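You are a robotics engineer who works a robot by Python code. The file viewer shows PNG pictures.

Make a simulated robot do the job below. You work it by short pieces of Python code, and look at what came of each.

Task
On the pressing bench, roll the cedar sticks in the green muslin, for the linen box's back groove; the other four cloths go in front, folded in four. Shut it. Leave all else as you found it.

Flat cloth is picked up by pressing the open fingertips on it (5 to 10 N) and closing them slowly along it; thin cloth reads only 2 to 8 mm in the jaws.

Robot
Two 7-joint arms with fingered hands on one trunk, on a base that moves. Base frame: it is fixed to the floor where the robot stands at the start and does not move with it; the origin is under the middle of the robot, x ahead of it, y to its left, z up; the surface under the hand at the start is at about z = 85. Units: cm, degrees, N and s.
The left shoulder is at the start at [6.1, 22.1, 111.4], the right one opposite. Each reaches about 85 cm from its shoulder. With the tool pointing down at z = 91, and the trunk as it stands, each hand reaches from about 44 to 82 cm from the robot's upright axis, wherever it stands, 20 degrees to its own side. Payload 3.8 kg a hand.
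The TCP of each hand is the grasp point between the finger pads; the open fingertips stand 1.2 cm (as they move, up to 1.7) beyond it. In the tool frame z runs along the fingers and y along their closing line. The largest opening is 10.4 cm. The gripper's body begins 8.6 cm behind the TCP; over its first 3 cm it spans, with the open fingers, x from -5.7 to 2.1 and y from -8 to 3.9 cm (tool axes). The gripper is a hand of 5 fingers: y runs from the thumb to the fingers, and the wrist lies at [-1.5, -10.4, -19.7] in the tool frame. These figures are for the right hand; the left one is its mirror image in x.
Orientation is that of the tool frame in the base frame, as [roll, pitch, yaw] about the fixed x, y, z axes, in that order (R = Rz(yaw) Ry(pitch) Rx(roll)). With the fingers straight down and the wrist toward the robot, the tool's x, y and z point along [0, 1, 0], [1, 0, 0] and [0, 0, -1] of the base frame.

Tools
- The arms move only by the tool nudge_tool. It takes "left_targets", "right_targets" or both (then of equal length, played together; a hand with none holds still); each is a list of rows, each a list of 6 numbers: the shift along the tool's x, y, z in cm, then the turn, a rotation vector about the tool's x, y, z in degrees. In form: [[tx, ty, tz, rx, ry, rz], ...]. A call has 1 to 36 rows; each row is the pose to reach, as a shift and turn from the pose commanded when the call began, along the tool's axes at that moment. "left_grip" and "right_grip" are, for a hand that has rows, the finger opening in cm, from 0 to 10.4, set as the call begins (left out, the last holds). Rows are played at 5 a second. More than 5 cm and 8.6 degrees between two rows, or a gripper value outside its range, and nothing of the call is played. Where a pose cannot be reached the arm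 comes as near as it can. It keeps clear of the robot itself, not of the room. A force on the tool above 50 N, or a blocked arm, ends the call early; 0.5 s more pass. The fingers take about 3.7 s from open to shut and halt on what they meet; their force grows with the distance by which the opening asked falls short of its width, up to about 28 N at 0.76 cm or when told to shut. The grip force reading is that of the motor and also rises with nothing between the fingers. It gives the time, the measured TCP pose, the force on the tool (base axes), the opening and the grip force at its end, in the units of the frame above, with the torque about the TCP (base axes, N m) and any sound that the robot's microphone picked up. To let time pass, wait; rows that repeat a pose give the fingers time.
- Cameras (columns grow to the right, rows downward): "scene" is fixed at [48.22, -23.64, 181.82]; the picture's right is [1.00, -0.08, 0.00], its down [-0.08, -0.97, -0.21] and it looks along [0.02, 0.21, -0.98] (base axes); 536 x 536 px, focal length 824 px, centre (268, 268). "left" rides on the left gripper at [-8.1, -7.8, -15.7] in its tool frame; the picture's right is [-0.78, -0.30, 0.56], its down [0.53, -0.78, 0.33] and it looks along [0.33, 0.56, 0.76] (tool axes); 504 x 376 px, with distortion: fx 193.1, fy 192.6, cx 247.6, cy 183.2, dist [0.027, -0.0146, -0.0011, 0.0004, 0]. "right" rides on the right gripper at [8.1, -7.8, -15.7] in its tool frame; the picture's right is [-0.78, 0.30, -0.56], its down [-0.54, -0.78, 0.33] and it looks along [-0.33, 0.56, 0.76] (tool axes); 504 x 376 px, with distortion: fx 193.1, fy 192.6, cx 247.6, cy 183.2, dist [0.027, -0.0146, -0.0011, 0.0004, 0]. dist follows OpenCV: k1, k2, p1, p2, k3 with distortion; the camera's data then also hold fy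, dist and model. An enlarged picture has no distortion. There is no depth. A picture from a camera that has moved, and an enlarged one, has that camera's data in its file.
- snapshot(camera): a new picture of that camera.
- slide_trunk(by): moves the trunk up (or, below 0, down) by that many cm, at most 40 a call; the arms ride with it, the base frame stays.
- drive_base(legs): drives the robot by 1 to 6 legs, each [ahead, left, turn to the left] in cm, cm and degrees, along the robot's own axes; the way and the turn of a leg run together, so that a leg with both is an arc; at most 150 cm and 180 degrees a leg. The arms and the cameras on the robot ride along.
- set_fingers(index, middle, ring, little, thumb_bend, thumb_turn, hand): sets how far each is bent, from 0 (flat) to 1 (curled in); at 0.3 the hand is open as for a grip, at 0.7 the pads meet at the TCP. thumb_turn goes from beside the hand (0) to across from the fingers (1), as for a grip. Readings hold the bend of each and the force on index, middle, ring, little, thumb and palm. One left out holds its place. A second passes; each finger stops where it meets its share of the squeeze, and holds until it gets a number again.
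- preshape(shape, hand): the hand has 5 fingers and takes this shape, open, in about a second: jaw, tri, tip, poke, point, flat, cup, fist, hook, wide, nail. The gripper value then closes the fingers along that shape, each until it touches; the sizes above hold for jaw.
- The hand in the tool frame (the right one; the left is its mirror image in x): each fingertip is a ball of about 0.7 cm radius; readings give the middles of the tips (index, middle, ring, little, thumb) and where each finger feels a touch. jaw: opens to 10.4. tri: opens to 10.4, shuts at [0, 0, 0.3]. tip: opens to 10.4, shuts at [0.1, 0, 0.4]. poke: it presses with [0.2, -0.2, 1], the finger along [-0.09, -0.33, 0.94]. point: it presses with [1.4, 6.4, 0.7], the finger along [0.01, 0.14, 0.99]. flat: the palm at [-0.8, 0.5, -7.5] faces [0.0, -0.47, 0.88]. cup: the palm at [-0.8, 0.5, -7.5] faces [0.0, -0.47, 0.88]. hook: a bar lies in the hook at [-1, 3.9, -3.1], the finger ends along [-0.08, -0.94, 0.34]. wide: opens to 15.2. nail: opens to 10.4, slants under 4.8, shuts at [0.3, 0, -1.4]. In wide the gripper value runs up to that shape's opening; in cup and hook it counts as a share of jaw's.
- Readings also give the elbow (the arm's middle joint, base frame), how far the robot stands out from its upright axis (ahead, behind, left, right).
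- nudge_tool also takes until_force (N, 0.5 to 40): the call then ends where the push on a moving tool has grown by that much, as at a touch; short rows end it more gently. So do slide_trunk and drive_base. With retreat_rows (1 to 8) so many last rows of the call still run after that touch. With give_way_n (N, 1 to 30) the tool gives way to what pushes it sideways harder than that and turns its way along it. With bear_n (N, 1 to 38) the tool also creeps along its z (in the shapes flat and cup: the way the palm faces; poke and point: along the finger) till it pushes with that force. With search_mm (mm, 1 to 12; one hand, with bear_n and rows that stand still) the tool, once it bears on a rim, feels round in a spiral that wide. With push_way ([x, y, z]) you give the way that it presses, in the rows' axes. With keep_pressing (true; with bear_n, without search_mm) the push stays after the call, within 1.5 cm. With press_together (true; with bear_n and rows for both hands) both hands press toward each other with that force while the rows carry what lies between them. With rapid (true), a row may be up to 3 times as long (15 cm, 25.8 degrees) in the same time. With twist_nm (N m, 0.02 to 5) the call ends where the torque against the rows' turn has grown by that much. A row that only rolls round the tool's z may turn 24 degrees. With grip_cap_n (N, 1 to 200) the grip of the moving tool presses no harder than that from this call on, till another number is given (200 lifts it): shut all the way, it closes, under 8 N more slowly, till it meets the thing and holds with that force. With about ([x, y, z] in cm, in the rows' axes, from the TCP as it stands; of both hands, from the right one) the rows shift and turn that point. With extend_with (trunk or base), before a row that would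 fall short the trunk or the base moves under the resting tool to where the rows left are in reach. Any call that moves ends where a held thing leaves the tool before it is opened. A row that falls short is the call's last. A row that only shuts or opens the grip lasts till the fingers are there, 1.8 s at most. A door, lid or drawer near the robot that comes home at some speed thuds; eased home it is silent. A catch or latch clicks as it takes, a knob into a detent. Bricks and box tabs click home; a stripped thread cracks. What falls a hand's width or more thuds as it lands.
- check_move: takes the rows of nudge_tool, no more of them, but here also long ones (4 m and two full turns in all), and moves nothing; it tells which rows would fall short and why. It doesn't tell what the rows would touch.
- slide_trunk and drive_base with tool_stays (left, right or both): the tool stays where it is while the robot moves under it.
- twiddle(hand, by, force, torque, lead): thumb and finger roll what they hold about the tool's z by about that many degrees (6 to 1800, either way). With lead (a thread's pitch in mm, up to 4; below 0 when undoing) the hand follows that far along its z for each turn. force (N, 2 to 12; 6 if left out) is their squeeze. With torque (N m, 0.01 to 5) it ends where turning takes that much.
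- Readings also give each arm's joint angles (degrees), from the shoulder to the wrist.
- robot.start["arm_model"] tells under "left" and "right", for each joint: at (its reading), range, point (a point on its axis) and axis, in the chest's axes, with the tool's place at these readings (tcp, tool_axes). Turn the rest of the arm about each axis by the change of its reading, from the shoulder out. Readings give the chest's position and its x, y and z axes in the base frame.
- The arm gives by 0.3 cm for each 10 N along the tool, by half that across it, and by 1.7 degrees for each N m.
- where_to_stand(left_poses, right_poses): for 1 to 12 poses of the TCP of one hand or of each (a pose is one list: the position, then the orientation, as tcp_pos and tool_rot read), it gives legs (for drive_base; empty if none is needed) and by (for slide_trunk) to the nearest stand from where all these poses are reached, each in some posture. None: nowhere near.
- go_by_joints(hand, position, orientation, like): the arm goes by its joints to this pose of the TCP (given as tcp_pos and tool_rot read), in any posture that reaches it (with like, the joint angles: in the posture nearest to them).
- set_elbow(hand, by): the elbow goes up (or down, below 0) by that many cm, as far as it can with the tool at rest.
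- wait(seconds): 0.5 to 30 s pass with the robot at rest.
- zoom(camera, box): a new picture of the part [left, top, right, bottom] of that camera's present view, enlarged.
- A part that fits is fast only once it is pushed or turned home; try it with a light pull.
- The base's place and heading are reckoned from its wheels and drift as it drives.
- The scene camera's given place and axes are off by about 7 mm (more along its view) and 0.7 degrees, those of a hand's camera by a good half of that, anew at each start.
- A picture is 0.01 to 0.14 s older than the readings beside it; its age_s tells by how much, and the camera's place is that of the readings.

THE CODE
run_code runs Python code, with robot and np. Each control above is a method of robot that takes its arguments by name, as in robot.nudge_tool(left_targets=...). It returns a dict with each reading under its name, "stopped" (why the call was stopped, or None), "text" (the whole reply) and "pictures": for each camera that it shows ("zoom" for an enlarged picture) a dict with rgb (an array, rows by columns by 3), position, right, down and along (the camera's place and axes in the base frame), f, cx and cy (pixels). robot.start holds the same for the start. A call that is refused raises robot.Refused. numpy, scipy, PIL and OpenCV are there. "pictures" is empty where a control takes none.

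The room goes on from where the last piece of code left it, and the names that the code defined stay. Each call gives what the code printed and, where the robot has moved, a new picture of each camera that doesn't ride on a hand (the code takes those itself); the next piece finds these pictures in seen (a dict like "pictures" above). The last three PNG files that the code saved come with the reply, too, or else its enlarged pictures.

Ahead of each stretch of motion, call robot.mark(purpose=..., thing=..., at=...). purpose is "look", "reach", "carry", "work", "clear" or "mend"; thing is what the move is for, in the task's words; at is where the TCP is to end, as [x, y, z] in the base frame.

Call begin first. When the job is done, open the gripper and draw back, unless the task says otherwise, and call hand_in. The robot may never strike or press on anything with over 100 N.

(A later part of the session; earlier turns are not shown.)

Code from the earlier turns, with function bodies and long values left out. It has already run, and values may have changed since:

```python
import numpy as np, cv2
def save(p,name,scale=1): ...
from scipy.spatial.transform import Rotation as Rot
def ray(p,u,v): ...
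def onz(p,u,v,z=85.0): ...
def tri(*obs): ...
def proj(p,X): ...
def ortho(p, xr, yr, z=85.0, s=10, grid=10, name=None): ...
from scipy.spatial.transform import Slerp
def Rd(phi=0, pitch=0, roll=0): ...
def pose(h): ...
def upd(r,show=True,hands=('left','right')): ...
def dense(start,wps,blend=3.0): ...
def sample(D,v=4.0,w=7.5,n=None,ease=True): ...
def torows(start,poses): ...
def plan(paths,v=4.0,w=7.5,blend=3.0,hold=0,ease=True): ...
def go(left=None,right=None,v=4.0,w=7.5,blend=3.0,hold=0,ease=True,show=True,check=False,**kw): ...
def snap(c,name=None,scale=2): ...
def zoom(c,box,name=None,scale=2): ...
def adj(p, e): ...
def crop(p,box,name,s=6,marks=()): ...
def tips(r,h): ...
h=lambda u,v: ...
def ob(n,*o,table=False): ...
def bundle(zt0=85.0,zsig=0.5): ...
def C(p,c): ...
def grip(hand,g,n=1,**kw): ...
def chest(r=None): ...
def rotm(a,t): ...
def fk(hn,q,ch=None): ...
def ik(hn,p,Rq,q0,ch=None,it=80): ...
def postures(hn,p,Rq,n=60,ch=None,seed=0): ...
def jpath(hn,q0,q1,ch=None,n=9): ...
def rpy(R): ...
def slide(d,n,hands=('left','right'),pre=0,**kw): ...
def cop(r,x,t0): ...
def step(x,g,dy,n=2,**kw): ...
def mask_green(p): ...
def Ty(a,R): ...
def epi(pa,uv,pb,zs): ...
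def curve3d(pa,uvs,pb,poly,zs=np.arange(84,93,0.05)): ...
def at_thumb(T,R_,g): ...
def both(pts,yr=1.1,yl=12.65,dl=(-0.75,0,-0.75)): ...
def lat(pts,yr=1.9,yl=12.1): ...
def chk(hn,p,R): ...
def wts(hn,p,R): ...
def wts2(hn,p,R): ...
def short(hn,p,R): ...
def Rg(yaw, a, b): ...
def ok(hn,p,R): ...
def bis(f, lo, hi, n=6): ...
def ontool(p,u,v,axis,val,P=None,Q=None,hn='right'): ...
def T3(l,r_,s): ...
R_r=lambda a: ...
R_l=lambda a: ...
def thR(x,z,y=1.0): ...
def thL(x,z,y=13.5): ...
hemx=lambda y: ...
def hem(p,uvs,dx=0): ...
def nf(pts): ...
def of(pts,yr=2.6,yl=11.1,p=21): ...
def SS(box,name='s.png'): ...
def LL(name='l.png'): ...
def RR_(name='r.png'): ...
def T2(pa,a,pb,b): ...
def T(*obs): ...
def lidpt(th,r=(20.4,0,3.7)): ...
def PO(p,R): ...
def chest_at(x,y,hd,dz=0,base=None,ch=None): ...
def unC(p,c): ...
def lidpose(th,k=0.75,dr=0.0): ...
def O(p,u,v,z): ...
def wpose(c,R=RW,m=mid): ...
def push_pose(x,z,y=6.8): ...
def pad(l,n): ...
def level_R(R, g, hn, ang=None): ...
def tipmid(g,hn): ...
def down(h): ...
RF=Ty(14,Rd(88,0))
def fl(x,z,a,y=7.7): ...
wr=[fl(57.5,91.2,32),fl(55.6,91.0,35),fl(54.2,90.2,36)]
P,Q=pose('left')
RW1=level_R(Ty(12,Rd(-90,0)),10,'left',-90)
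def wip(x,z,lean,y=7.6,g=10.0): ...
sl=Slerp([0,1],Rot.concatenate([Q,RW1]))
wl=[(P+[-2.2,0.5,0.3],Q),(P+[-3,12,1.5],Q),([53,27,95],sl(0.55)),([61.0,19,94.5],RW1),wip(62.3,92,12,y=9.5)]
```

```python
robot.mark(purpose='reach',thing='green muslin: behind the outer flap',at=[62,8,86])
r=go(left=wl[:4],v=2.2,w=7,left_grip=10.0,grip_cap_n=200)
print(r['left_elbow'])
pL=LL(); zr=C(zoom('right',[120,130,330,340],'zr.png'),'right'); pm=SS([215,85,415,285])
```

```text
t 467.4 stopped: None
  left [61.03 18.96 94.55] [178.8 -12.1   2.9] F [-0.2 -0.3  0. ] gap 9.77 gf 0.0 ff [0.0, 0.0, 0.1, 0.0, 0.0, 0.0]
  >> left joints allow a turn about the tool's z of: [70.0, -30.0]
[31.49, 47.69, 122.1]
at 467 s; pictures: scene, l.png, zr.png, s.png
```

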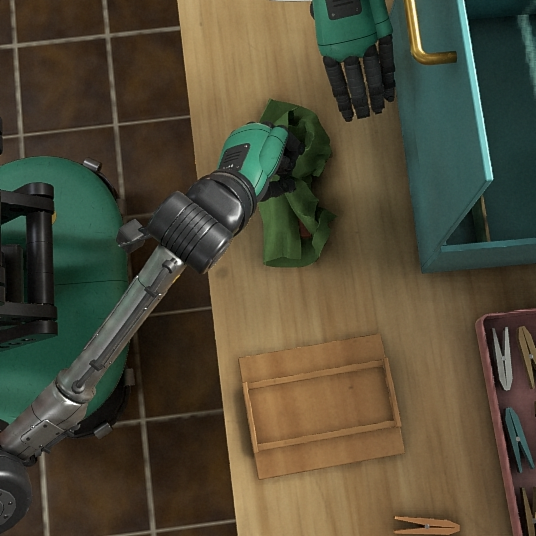

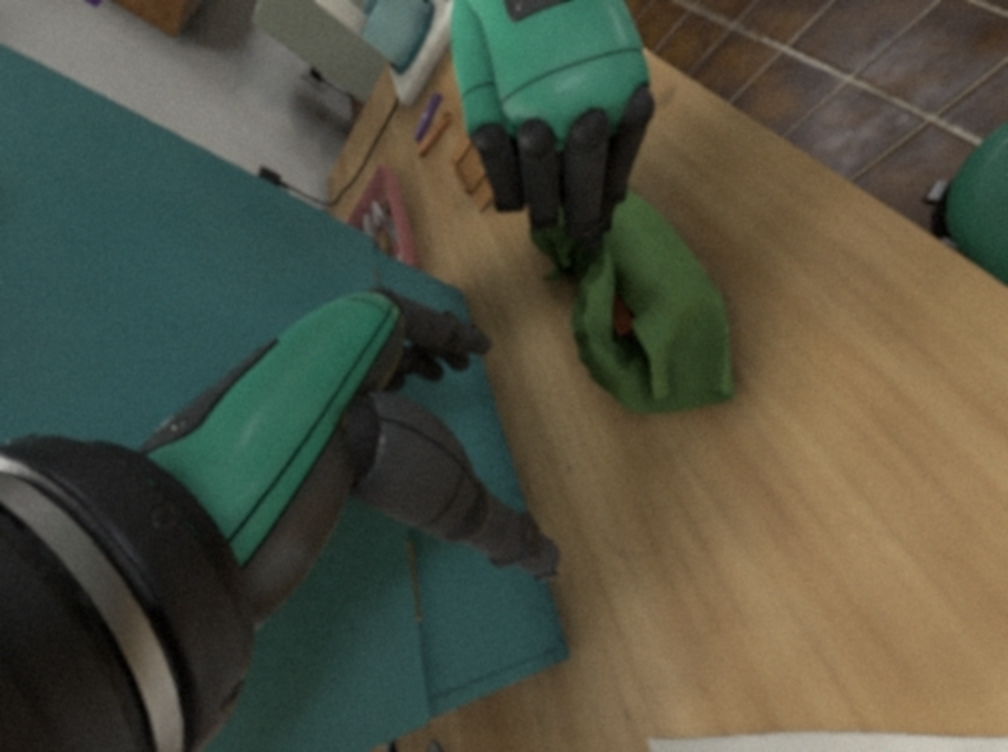

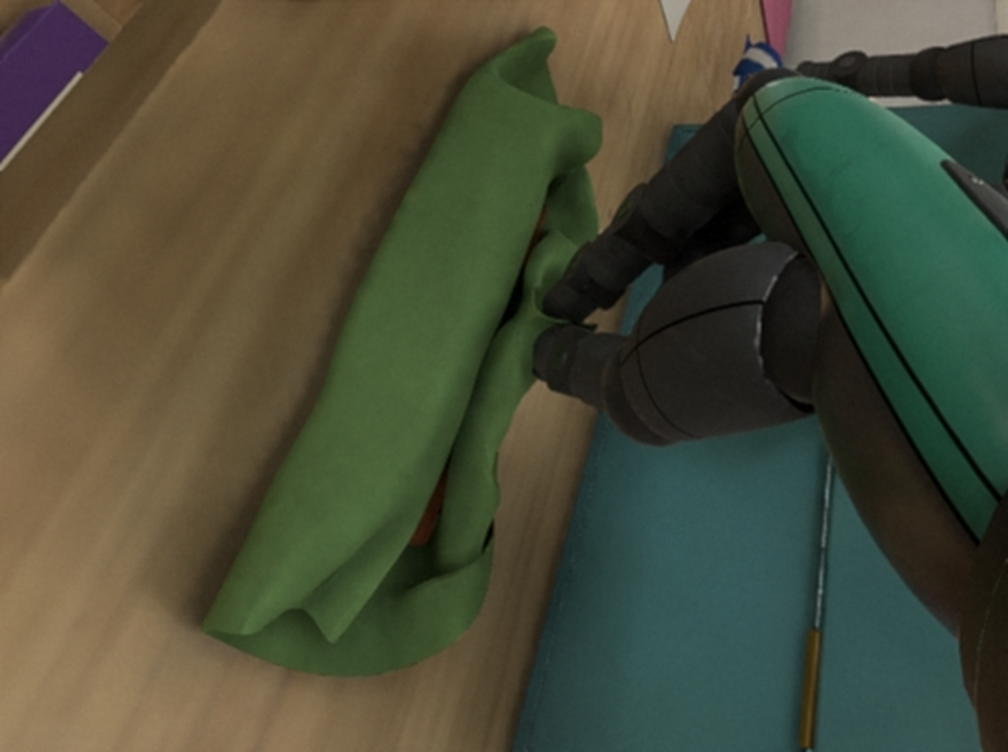

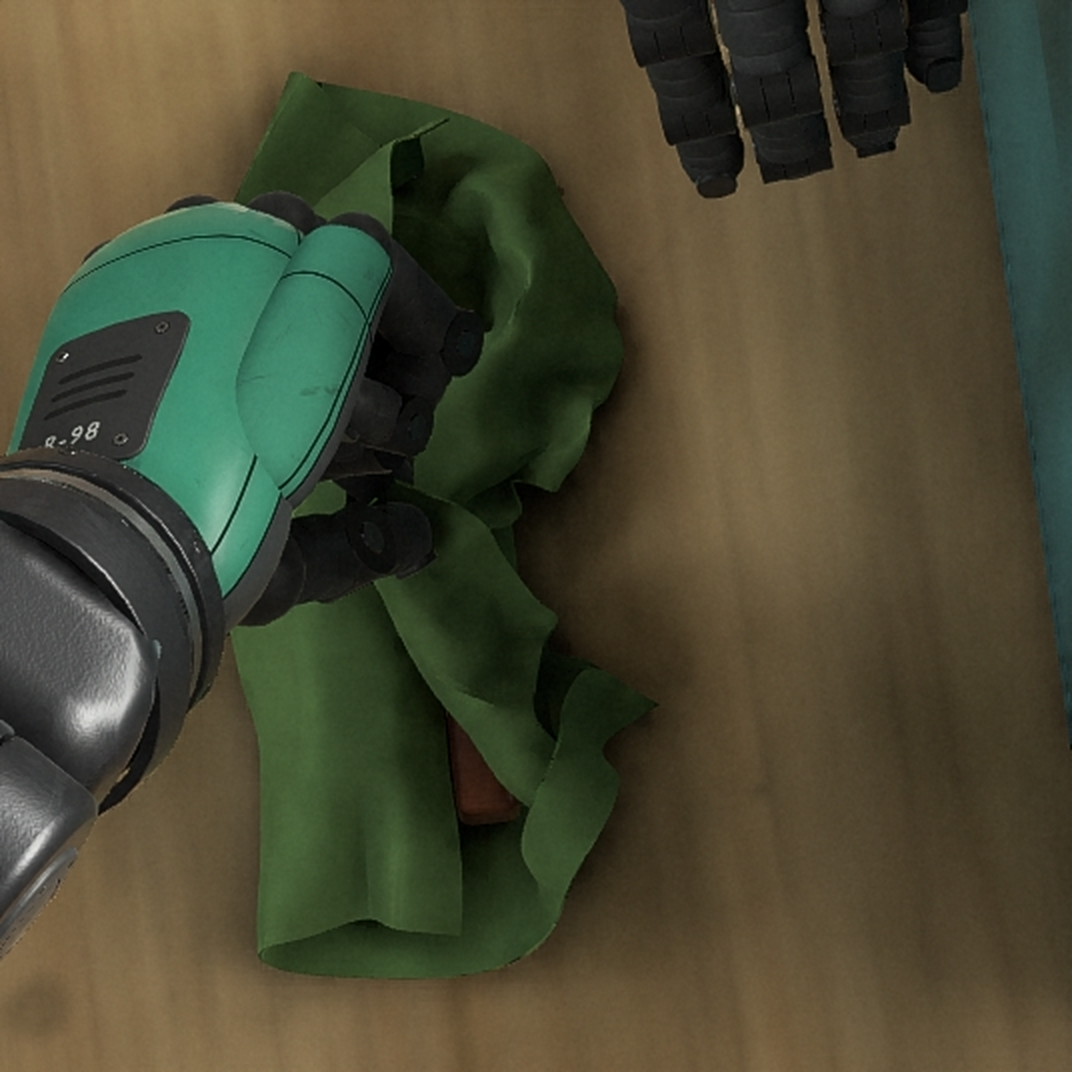

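```python
zl=C(zoom('left',[250,90,380,215],'zl.png'),'left')
```

```text
at 467 s; pictures: zl.png
```

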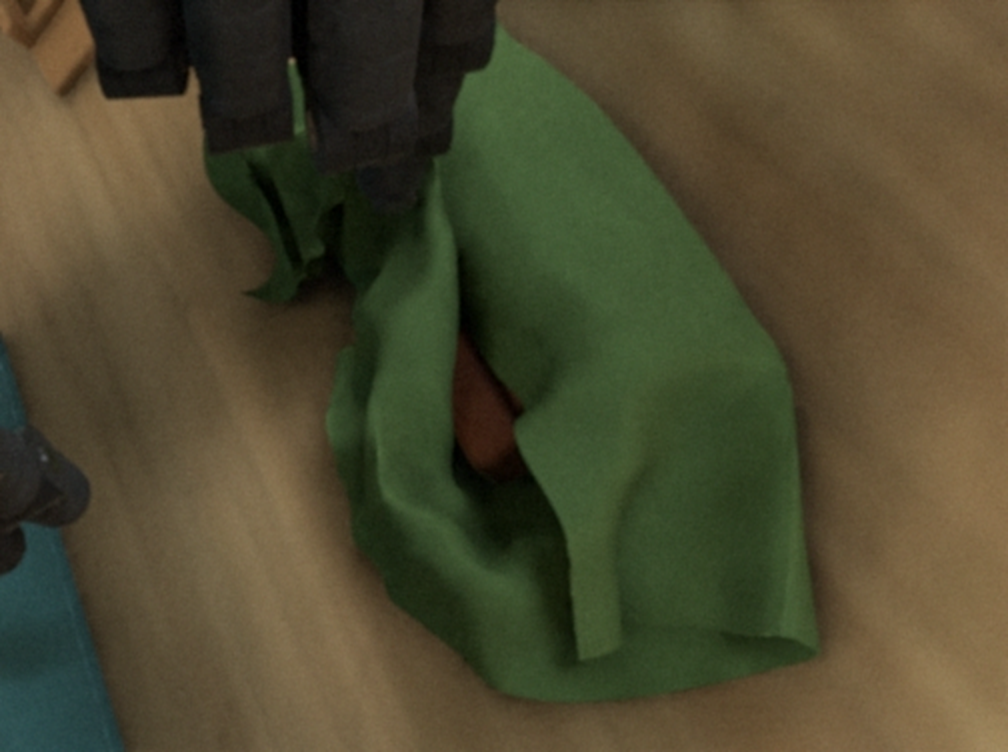

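```python
robot.mark(purpose='mend',thing='green muslin: lay the outer flap back flat',at=[63.7,7.7,86.6])
upd(robot.preshape(shape='tip',hand='left'),True,('left',))
P,Q=pose('left')
RLF=Ty(16,Rd(-80,12))
wl=[(P+[-1,4,0],Q),([61.5,22,92.5],RLF)]
wr=[fl(56.0,91.1,33),fl(58.8,90.9,28),fl(61.8,89.2,20),fl(63.6,87.4,15),fl(63.9,86.6,14)]
go(left=wl,right=wr,check=True)
r=go(left=wl,right=wr,v=0.9,w=4,left_grip=2.8)
zr=C(zoom('right',[120,130,330,340],'zr.png'),'right'); pm=SS([215,85,415,285]); zl=C(zoom('left',[220,100,380,260],'zl.png'),'left')
```

```text
t 468.3 stopped: None
  left [61.05 19.03 94.55] [178.8 -12.3   3. ] F [-0.1 -0.2 -0.2] gap 10.08 gf 0.0 ff [0.0, 0.0, 0.0, 0.1, 0.0, 0.1]
5 rows: every row is in reach
left fingertips at the last pose, as now bent (base frame): [[62.0, 16.5, 93.6], [61.0, 23.4, 96.5], [62.2, 24.2, 97.6], [63.1, 24.7, 98.5], [60.8, 27.6, 90.8]]
right fingertips at the last pose, as now bent (base frame): [[63.7, 8.4, 86.5], [63.3, 7.7, 92.7], [64.7, 7.4, 93.7], [65.7, 7.2, 94.5], [63.9, 7.0, 86.5]]
t 471.8 stopped: None
  left [61.48 22.04 92.43] [165.  -15.7  10.6] F [ 0.  -0.5  0.6] gap 2.63 gf 0.0 ff [0.1, 0.0, 0.0, 0.1, 0.0, 0.0]
  right [63.87  8.04 86.87] [179.2  13.9 178. ] F [0.  0.3 0.4] gap 0.0 gf 4.4 ff [0.0, 0.0, 0.0, 0.0, 0.0, 0.1]
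  >> left joints allow a turn about the tool's z of: [120.0, -50.0]
  >> right joints allow a turn about the tool's z of: [140.0, -40.0]
at 472 s; pictures: scene, zr.png, s.png, zl.png
```

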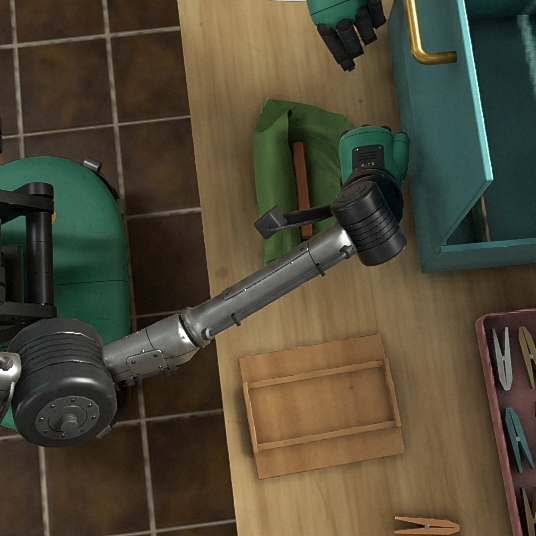

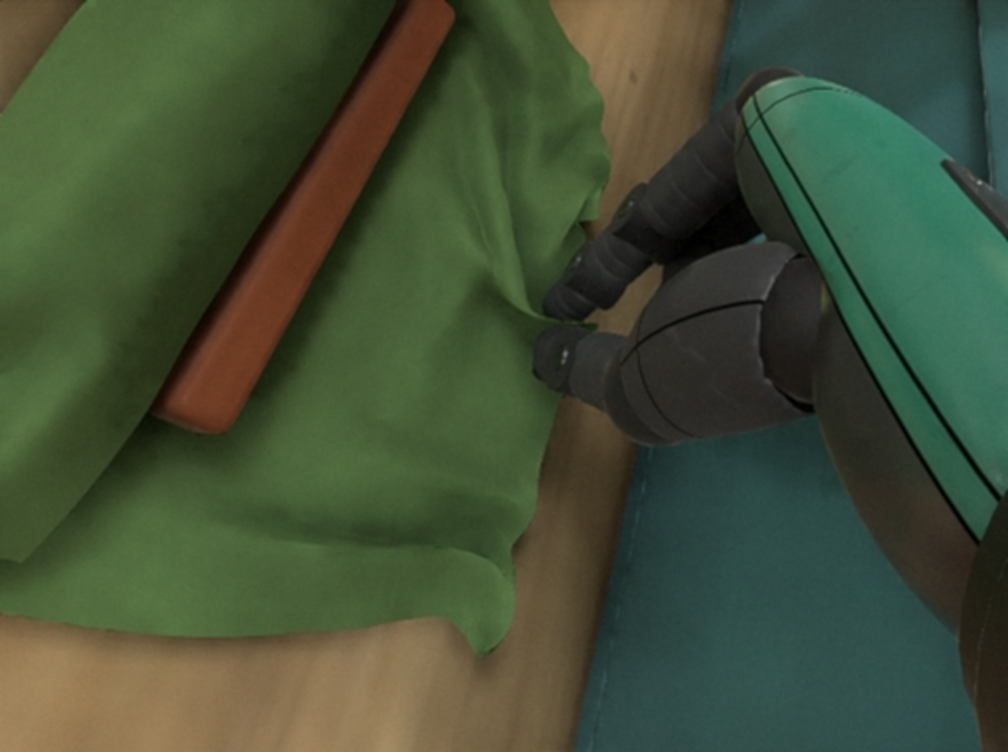

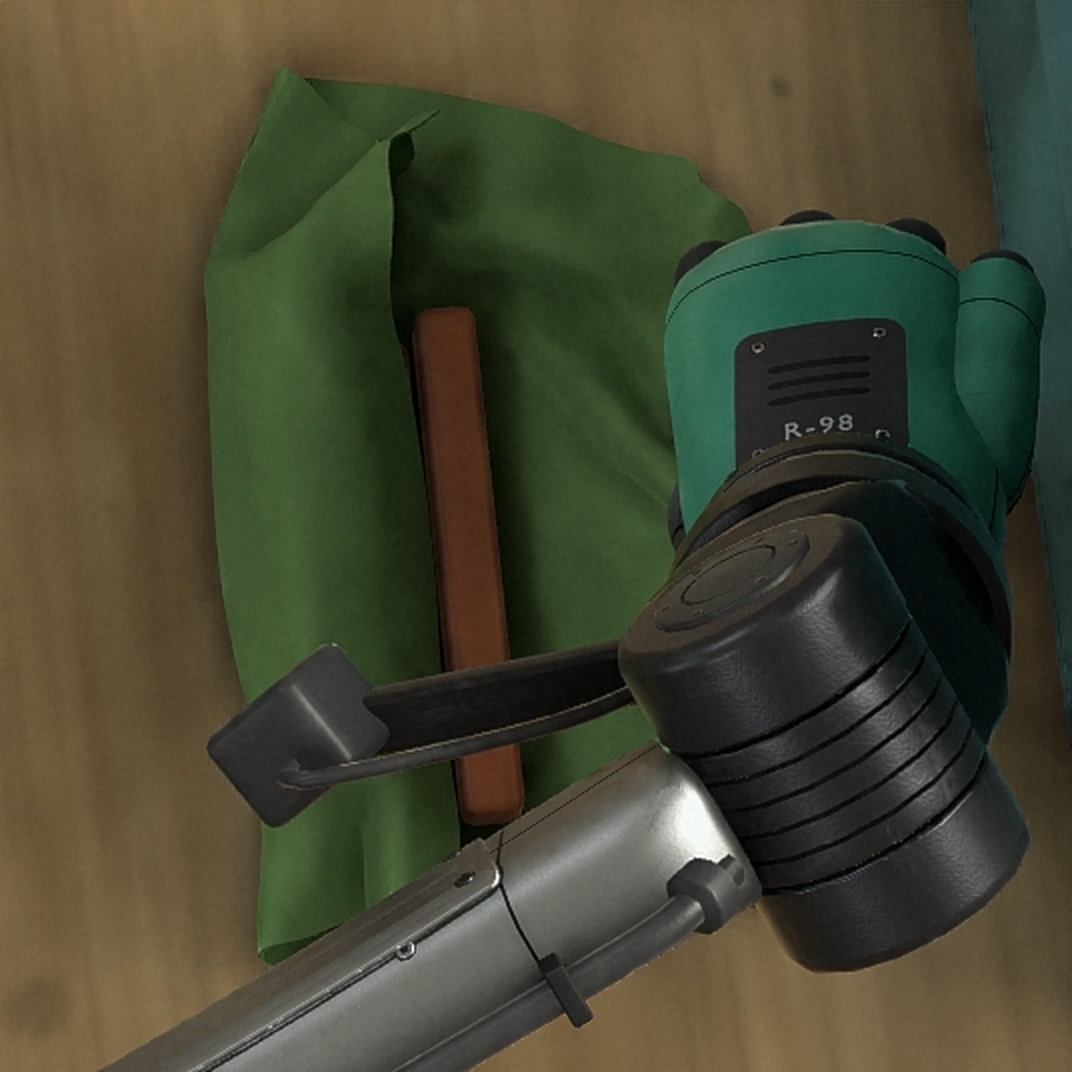

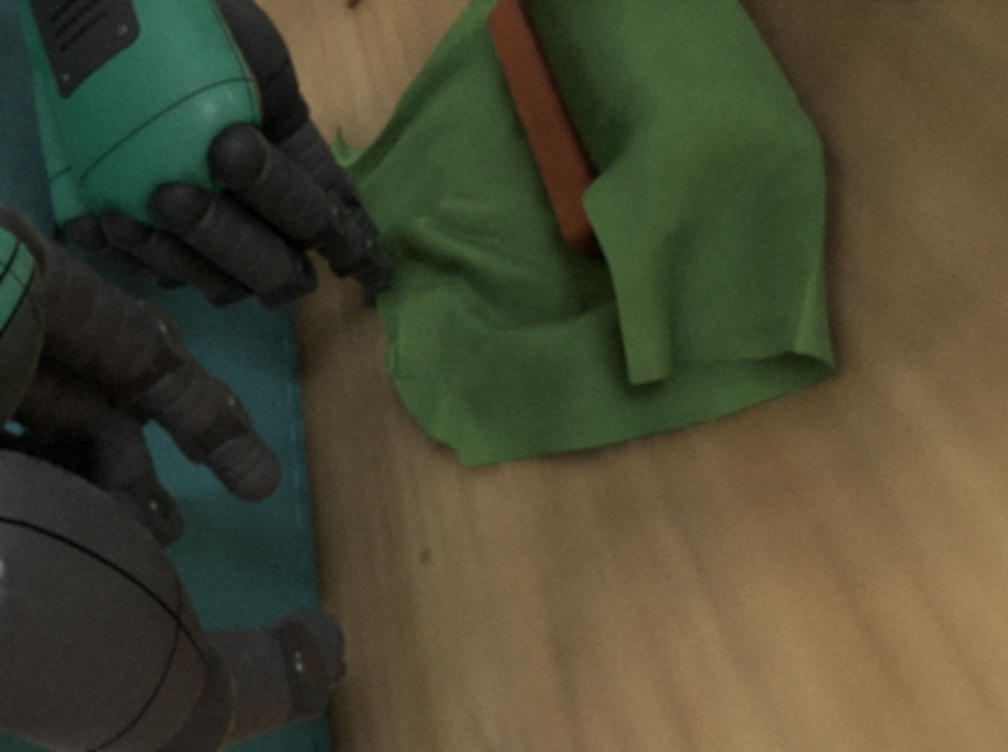

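```python
grip('right',2.8,4,grip_cap_n=200)
robot.mark(purpose='reach',thing="green muslin's far hem, both corners",at=[63.6,2.5,86.5])
RLF=Ty(14,Rd(-78,0))
P,Q=pose('right')
wr=[(P+[-0.2,-0.3,2.0],Q),([62.6,1.5,90.0],Q)]
wl=[([61.3,16,91],RLF)]
go(left=wl,right=wr,check=True)
r=go(left=wl,right=wr,v=1.2,w=4)
zr=C(zoom('right',[150,130,330,310],'zr.png'),'right'); pm=SS([215,85,415,285]); zl=C(zoom('left',[200,130,380,290],'zl.png'),'left')
```

```text
t 473.4 stopped: None
  right [63.86  8.01 86.85] [179.3  13.9 178. ] F [0.1 0.2 0.4] gap 2.86 gf 0.2 ff [0.0, 0.1, 0.1, 0.0, 0.0, 0.0]
  >> right joints allow a turn about the tool's z of: [140.0, -40.0]
4 rows: every row is in reach
left fingertips at the last pose, as now bent (base frame): [[61.7, 13.9, 90.8], [60.9, 16.5, 95.8], [62.2, 17.1, 97.0], [63.1, 17.5, 97.9], [60.9, 18.1, 90.7]]
right fingertips at the last pose, as now bent (base frame): [[62.7, 3.6, 89.7], [62.3, 1.1, 94.8], [63.6, 0.7, 96.1], [64.5, 0.6, 96.9], [62.5, -0.7, 89.7]]
t 475.7 stopped: None
  left [61.24 15.95 91.06] [177.3 -13.5  12.2] F [ 0.  -0.2  0.1] gap 2.63 gf 0.0 ff [0.0, 0.1, 0.0, 0.0, 0.0, 0.1]
  right [62.55  1.51 90.05] [179.2  13.9 177.9] F [0.3 0.3 0.4] gap 2.86 gf 0.1 ff [0.0, 0.1, 0.1, 0.0, 0.0, 0.0]
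  >> left joints allow a turn about the tool's z of: [70.0, -20.0]
  >> right joints allow a turn about the tool's z of: [220.0, -60.0]
at 476 s; pictures: scene, zr.png, s.png, zl.png
```

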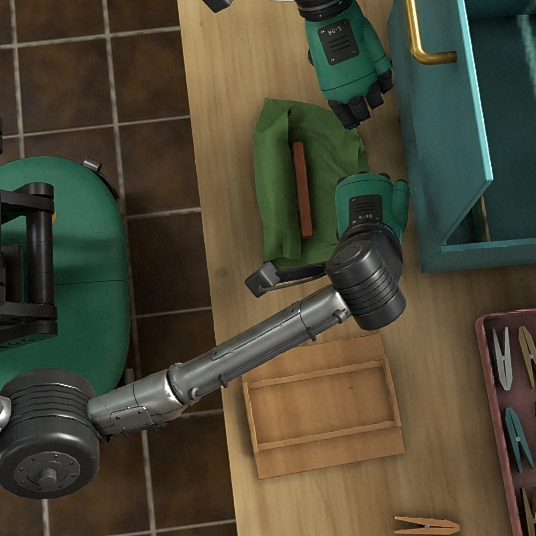

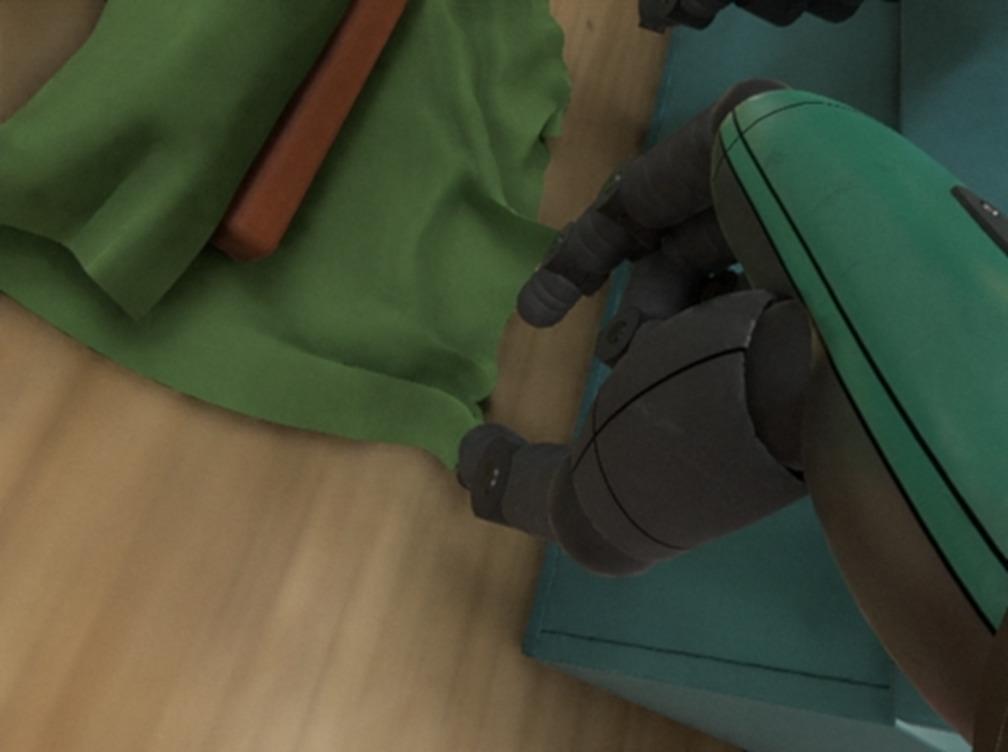

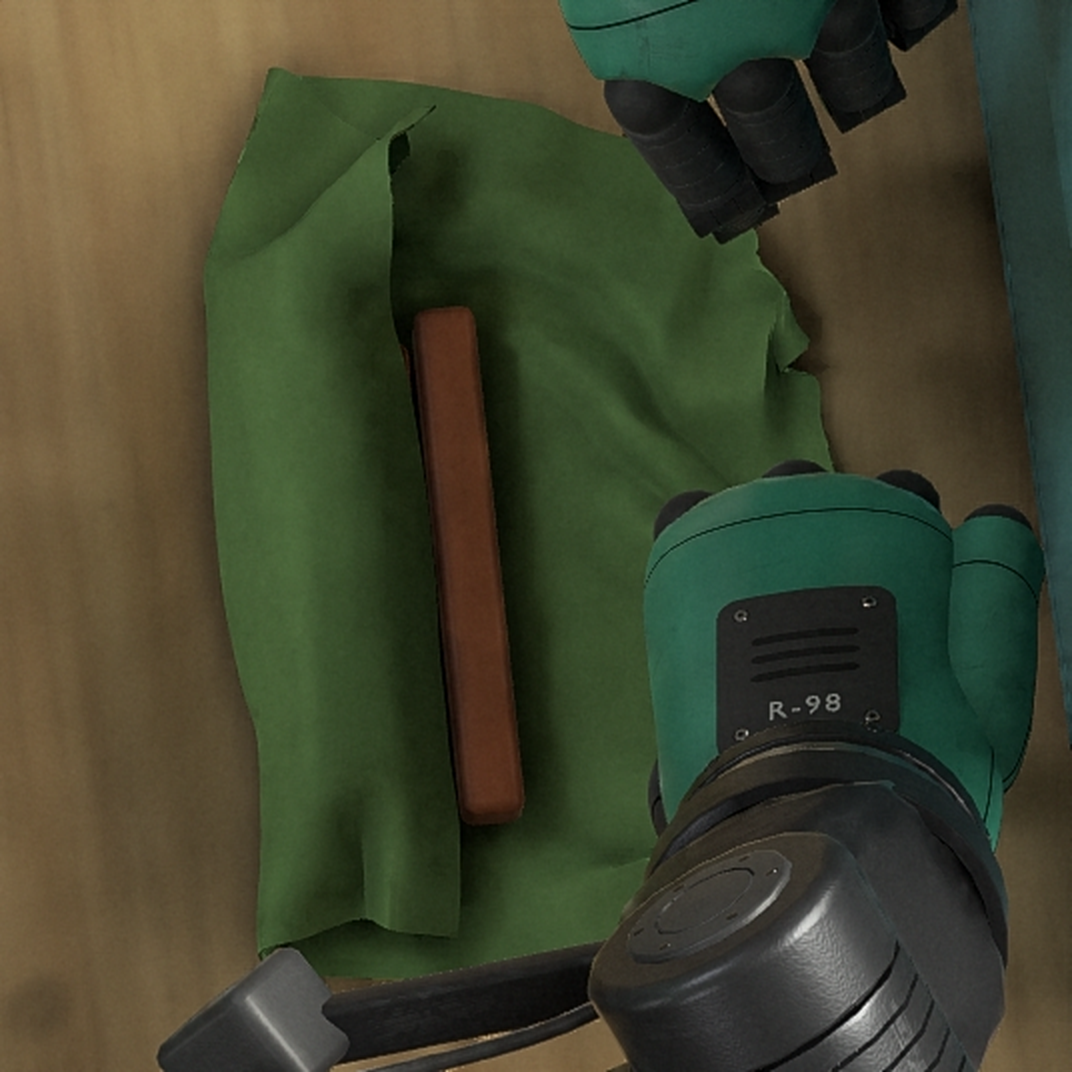

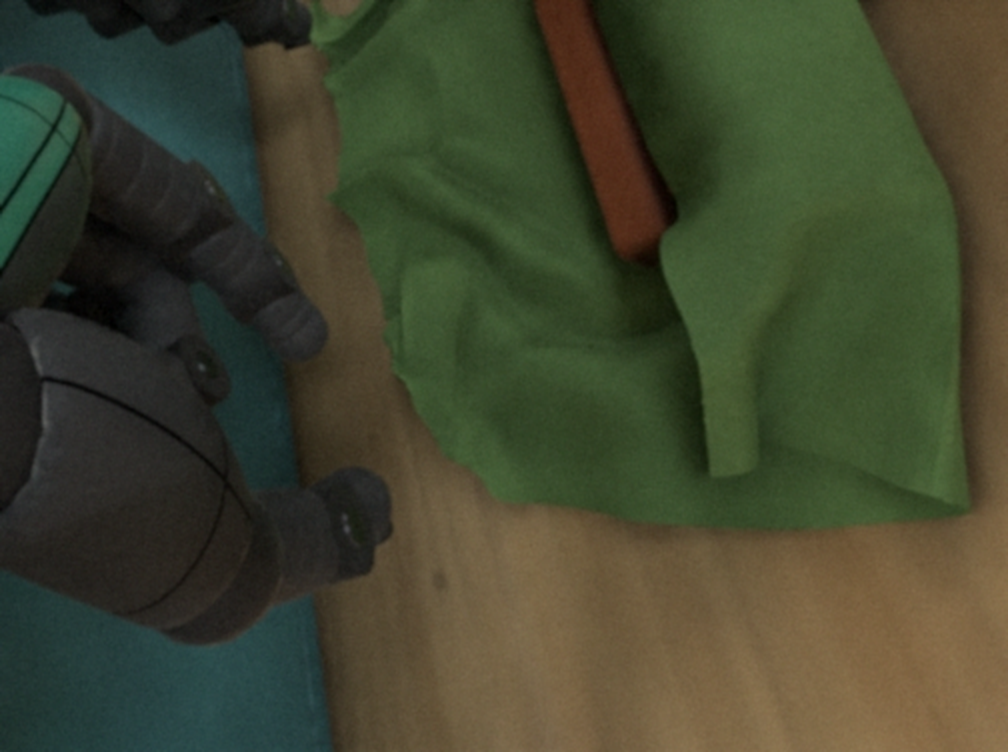

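```python
print('right'); 
for uv in ((545,180),(505,325),(495,385),(483,410),(450,465),(400,447),(300,430)): print(uv,O(zr,*uv,85.4),O(zr,*uv,85.9))
print('left (told, z 84.9)')
zlt=unC(zl,'left')
for uv in ((600,515),(495,498),(445,455),(405,385),(385,335),(375,280),(335,200)): print(uv,O(zlt,*uv,84.9),O(zl,*uv,85.45))
print('scene'); 
for uv in ((620,138),(755,240),(790,300),(808,345),(820,380),(832,465)): print(uv,O(pm,*uv,85.45))
print('B',O(pm,444,309,86.6),O(pm,492,812,86.6),O(zlt,645,258,86.05),O(zr,250,250,86.6))
```

```text
right
(545, 180) [65.11 10.92 85.4 ] [64.71 10.46 85.9 ]
(505, 325) [65.47  5.17 85.4 ] [65.07  4.87 85.9 ]
(495, 385) [65.85  3.25 85.4 ] [65.43  3.   85.9 ]
(483, 410) [65.7   2.34 85.4 ] [65.29  2.11 85.9 ]
(450, 465) [65.18  0.39 85.4 ] [64.79  0.21 85.9 ]
(400, 447) [63.34  0.1  85.4 ] [63.   -0.07 85.9 ]
(300, 430) [60.37 -0.8  85.4 ] [60.11 -0.94 85.9 ]
left (told, z 84.9)
(600, 515) [58.91 18.36 84.9 ] [58.56 18.5  85.45]
(495, 498) [61.56 17.27 84.9 ] [61.16 17.47 85.45]
(445, 455) [62.8  15.81 84.9 ] [62.38 16.06 85.45]
(405, 385) [63.66 13.55 84.9 ] [63.25 13.85 85.45]
(385, 335) [64.03 11.86 84.9 ] [63.64 12.2  85.45]
(375, 280) [64.01 10.06 84.9 ] [63.65 10.43 85.45]
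(335, 200) [65.03  6.66 84.9 ] [64.69  7.1  85.45]
scene
(620, 138) [60.65 17.62 85.45]
(755, 240) [63.53 14.87 85.45]
(790, 300) [64.18 13.34 85.45]
(808, 345) [64.48 12.22 85.45]
(820, 380) [64.67 11.35 85.45]
(832, 465) [64.72  9.28 85.45]
B [56.09 13.27 86.6 ] [56.11  1.38 86.6 ] [55.53 13.74 86.05] [56.65  1.84 86.6 ]
at 476 s; pictures: none, as the robot has not moved
```

```python
tmR=np.array([-0.04,-0.07,0.3]); tmL=np.array([0.04,-0.07,0.3])
RRF=Ty(14,Rd(88,0)); RLF=Rot.from_euler('z',-74.5+90,degrees=True)*Ty(12,Rd(-90,0))
cR_=np.array([63.85,3.3,86.45]); cL_=np.array([62.05,13.65,85.95])
wr=[(cR_+[-0.2,-0.2,1.6]-RRF.apply(tmR),RRF),(cR_-RRF.apply(tmR),RRF)]
wl=[(cL_+[-0.1,0.3,1.8]-RLF.apply(tmL),RLF),(cL_-RLF.apply(tmL),RLF)]
r=go(left=wl,right=wr,check=True)
if 'every row' in r['text']:
    r=go(left=wl,right=wr,v=0.9,w=4)
    print(tips(r,'right')[[0,4]],tips(r,'left')[[0,4]])
    zr=C(zoom('right',[150,130,330,310],'zr.png'),'right'); zl=C(zoom('left',[200,130,380,290],'zl.png'),'left')
```

```text
3 rows: every row is in reach
left fingertips at the last pose, as now bent (base frame): [[62.6, 11.5, 85.9], [61.8, 13.9, 91.0], [63.0, 14.6, 92.1], [64.0, 15.0, 93.1], [61.4, 15.7, 86.0]]
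right fingertips at the last pose, as now bent (base frame): [[63.9, 5.5, 86.4], [63.5, 2.9, 91.5], [64.8, 2.6, 92.8], [65.7, 2.5, 93.6], [63.7, 1.2, 86.4]]
t 477.7 stopped: None
  left [62.   13.52 86.19] [179.8 -12.   15.4] F [ 0.4 -0.6  0.4] gap 2.63 gf 0.1 ff [0.0, 0.0, 0.0, 0.0, 0.1, 0.0]
  right [63.7   3.31 86.67] [179.8  13.8 178.2] F [0.2 0.3 0.7] gap 2.86 gf 0.0 ff [0.0, 0.1, 0.1, 0.0, 0.0, 0.1]
  >> left joints allow a turn about the tool's z of: [50.0, -10.0]
  >> right joints allow a turn about the tool's z of: [160.0, -40.0]
[[63.9   5.39 86.29]
 [63.69  1.07 86.43]] [[62.61 11.57 85.81]
 [61.49 15.59 85.88]]
at 478 s; pictures: scene, zr.png, zl.png
```

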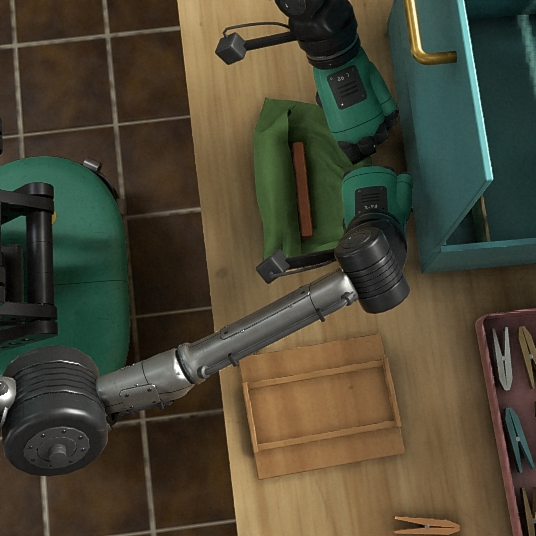

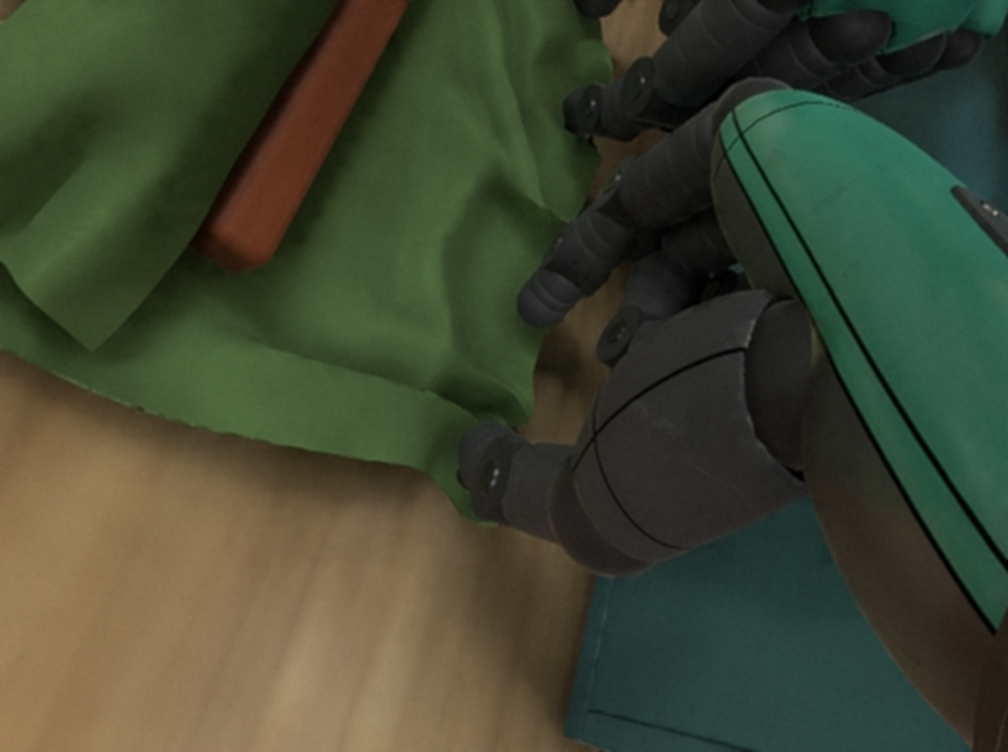

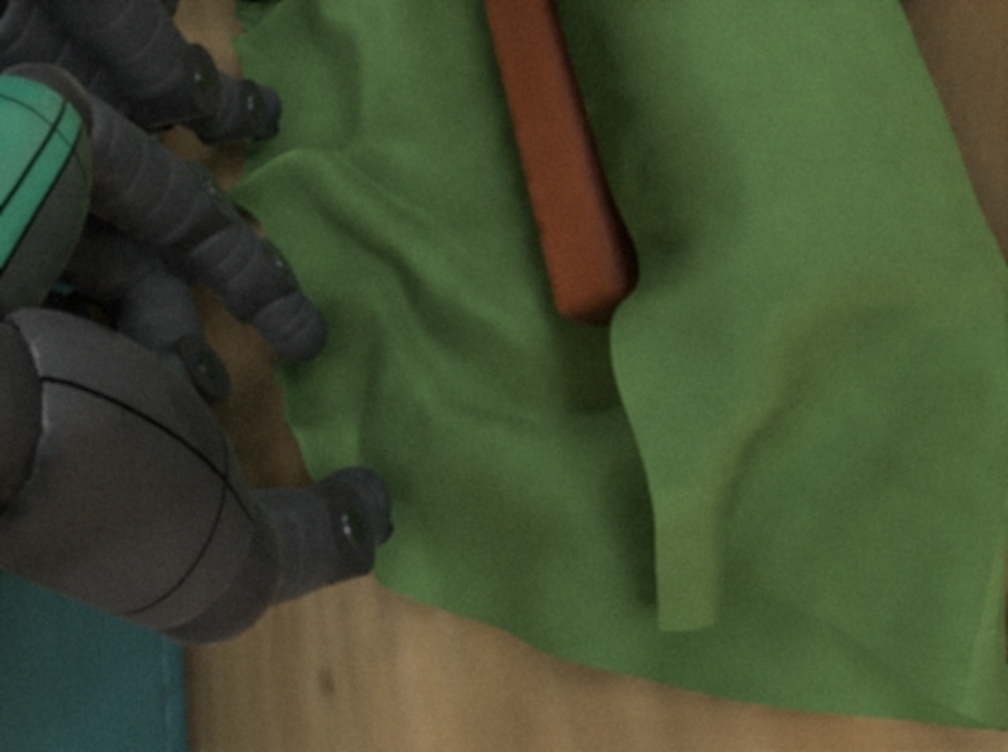

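```python
robot.mark(purpose='work',thing="green muslin's far hem: pinch both corners",at=[63.8,3.3,86.5])
r=slide([0,0,0],5,('left','right'),bear_n=7)
if r['stopped']: r=slide([0,0,0],5,('left','right'),bear_n=7)
print(r['left_finger forces'],r['right_finger forces'])
```

```text
t 479.2 stopped: None
  left [62.06 13.48 85.91] [179.9 -12.2  15.4] F [-1.6  0.9  7. ] gap 2.86 gf 7.8 ff [0.0, 0.0, 0.0, 0.0, 6.7, 0.0]
  right [63.82  3.32 86.54] [180.   14.1 178.1] F [-1.6 -0.7  7.4] gap 2.6 gf 0.0 ff [0.3, 0.0, 0.1, 0.0, 5.8, 0.0]
  >> left joints allow a turn about the tool's z of: [50.0, -10.0]
  >> right joints allow a turn about the tool's z of: [150.0, -40.0]
   torque left [0.22, 0.14, 0.02] [None, None, None, None, [-0.31, -2.57, 1.25]]
   torque right [-0.21, 0.06, -0.02] [[0.25, 2.35, 1.35], None, None, None, [0.34, -2.52, 1.12]]
[0.0, 0.0, 0.0, 0.0, 6.7, 0.0] [0.3, 0.0, 0.1, 0.0, 5.8, 0.0]
at 479 s; pictures: scene
```

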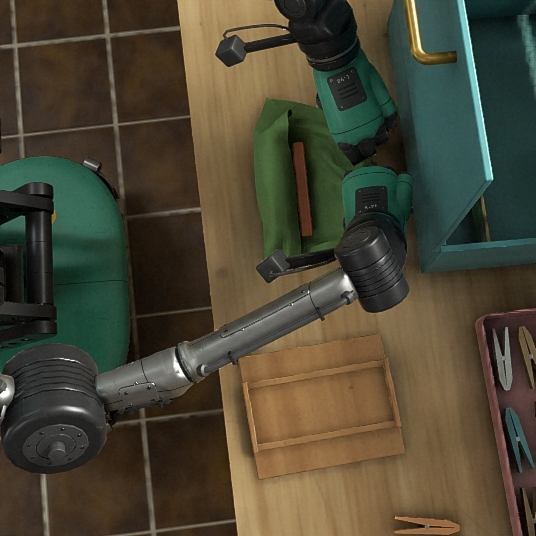

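```python
r=upd(robot.nudge_tool(left_targets=[[0,0,0,2.5,0,0]]*3,right_targets=[[0,0,0,1.3,0,0]]*3,bear_n=7.5))
r=upd(robot.nudge_tool(left_targets=[[0,0.05*i,0,0,0,0] for i in range(1,9)],right_targets=[[0,0.05*i,0,0,0,0] for i in range(1,9)],bear_n=7.5,left_grip=0,right_grip=0,grip_cap_n=7))
r=grip('both',0,1,grip_cap_n=10)
zr=C(zoom('right',[150,130,330,310],'zr.png'),'right'); zl=C(zoom('left',[200,130,380,290],'zl.png'),'left')
```

```text
t 480.6 stopped: None
  left [62.05 13.46 85.87] [-178.   -12.    15.7] F [-1.3  0.2  7.2] gap 1.99 gf 0.5 ff [4.7, 0.0, 0.1, 0.1, 1.4, 0.1]
  right [63.84  3.45 86.49] [-179.5   14.3  177.7] F [-0.8  0.4  7.6] gap 2.91 gf 0.1 ff [7.1, 0.1, 0.1, 0.0, 0.1, 0.0]
  >> left joints allow a turn about the tool's z of: [50.0, -10.0]
  >> right joints allow a turn about the tool's z of: [160.0, -40.0]
t 484.3 stopped: None
  left [62.23 13.16 85.73] [-178.   -12.    15.7] F [-0.6  0.8  6.8] gap 1.37 gf 6.8 ff [3.7, 0.0, 0.1, 0.0, 1.2, 0.1]
  right [63.96  3.72 86.57] [-179.4   14.4  177.7] F [ 0.3 -1.8  9.5] gap 0.0 gf 6.9 ff [6.6, 0.0, 0.0, 0.1, 1.9, 0.0]
  >> left joints allow a turn about the tool's z of: [40.0, -10.0]
  >> right joints allow a turn about the tool's z of: [150.0, -40.0]
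t 485.0 stopped: None
  left [62.24 13.17 85.76] [-178.   -12.    15.7] F [-0.8  0.   8.3] gap 1.18 gf 10.1 ff [5.3, 0.0, 0.0, 0.1, 0.6, 0.0]
  right [64.07  3.89 86.64] [-179.5   14.5  177.6] F [3.  0.5 9.6] gap 0.0 gf 9.8 ff [9.7, 0.0, 0.1, 0.0, 0.0, 0.0]
  >> left joints allow a turn about the tool's z of: [40.0, -10.0]
  >> right joints allow a turn about the tool's z of: [150.0, -40.0]
at 486 s; pictures: scene, zr.png, zl.png
```

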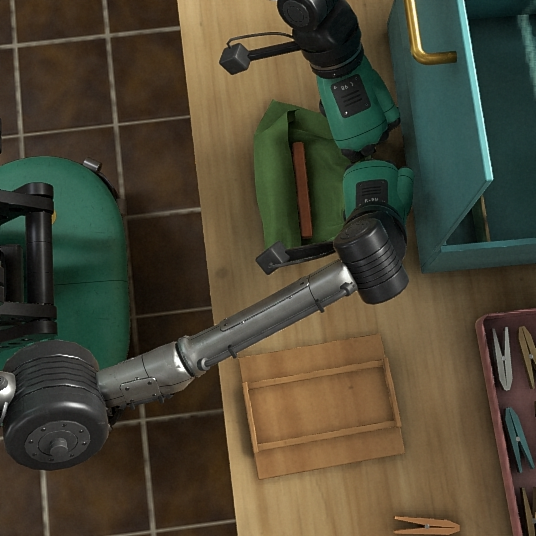

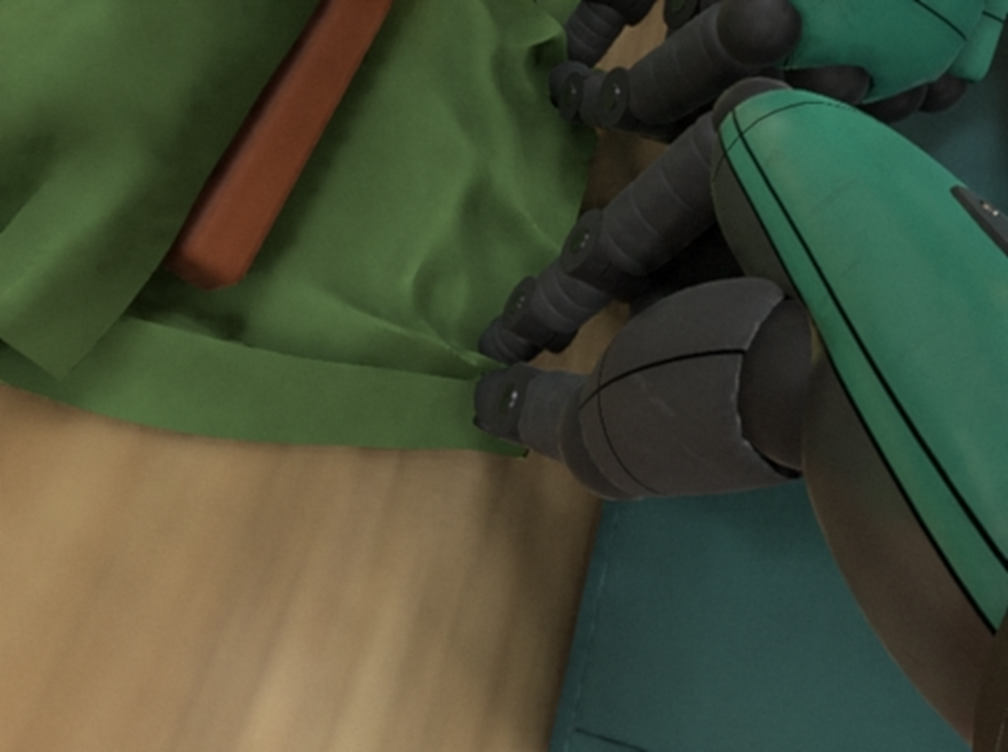

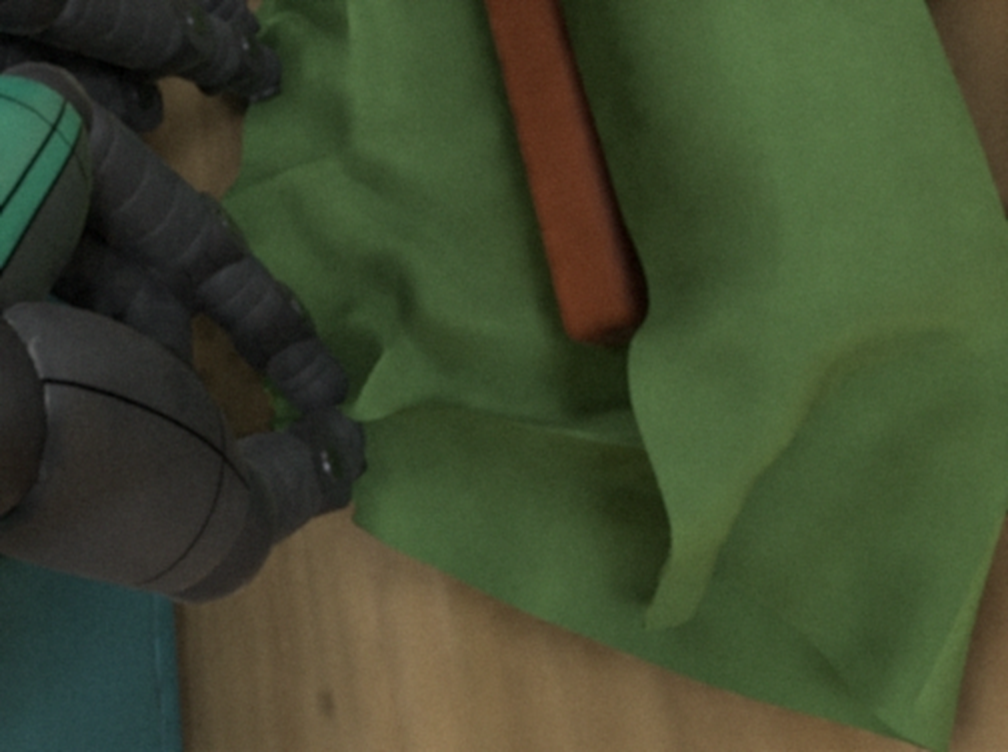

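```python
robot.mark(purpose='work',thing='green muslin: outer turn over the cedar sticks',at=[53.7,3.9,90])
QL0=pose('left')[1]; QR0=pose('right')[1]
def of2(pts):
    wl=[];wr=[]
    for xr,zr_,xl,zl_,a,p in pts:
        Rr=Ty(a,QR0*Rot.from_euler('x',-p,degrees=True)); Rl=Ty(a,QL0*Rot.from_euler('x',-p,degrees=True))
        wr.append((np.array([xr,3.8,zr_])-Rr.apply(tmR),Rr)); wl.append((np.array([xl,13.1,zl_])-Rl.apply(tmL),Rl))
    return wl,wr
FP=[(63.8,87.4,62.0,86.6,3,3),(62.3,89.0,60.7,88.1,14,7),(60.1,90.3,58.7,89.2,28,10),(57.4,91.0,56.3,89.8,42,10),(55.3,90.6,54.5,89.6,55,10),(53.9,89.9,53.4,89.2,64,10)]
wl,wr=of2(FP); go(left=wl,right=wr,check=True,v=1)
wl,wr=of2(FP[:3]); r=go(left=wl,right=wr,v=0.6,w=4)
zr=C(zoom('right',[120,100,330,330],'zr.png'),'right'); pm=SS([215,85,415,285]); zl=C(zoom('left',[200,130,400,320],'zl.png'),'left')
```

```text
14 rows: every row is in reach
left fingertips at the last pose, as now bent (base frame): [[53.3, 12.4, 88.7], [47.6, 13.9, 90.8], [47.3, 14.6, 92.4], [47.2, 15.0, 93.6], [53.3, 13.8, 88.5]]
right fingertips at the last pose, as now bent (base frame): [[53.8, 4.3, 88.8], [48.0, 2.5, 91.4], [47.7, 2.2, 93.1], [47.6, 1.9, 94.4], [54.0, 3.0, 89.3]]
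t 488.2 stopped: None
  left [58.51 13.05 88.95] [163.5 -38.7  19.5] F [ 0.3 -0.7  0. ] gap 0.87 gf 4.7 ff [0.0, 0.1, 0.0, 0.1, 0.0, 0.0]
  right [59.75  3.66 89.96] [169.5  42.  177.2] F [-0.2  0.1  0.2] gap 0.0 gf 4.8 ff [0.0, 0.0, 0.1, 0.0, 0.1, 0.0]
  >> left joints allow a turn about the tool's z of: [220.0, -230.0]
  >> right joints allow a turn about the tool's z of: [60.0, -220.0]
at 488 s; pictures: scene, zr.png, s.png, zl.png
```

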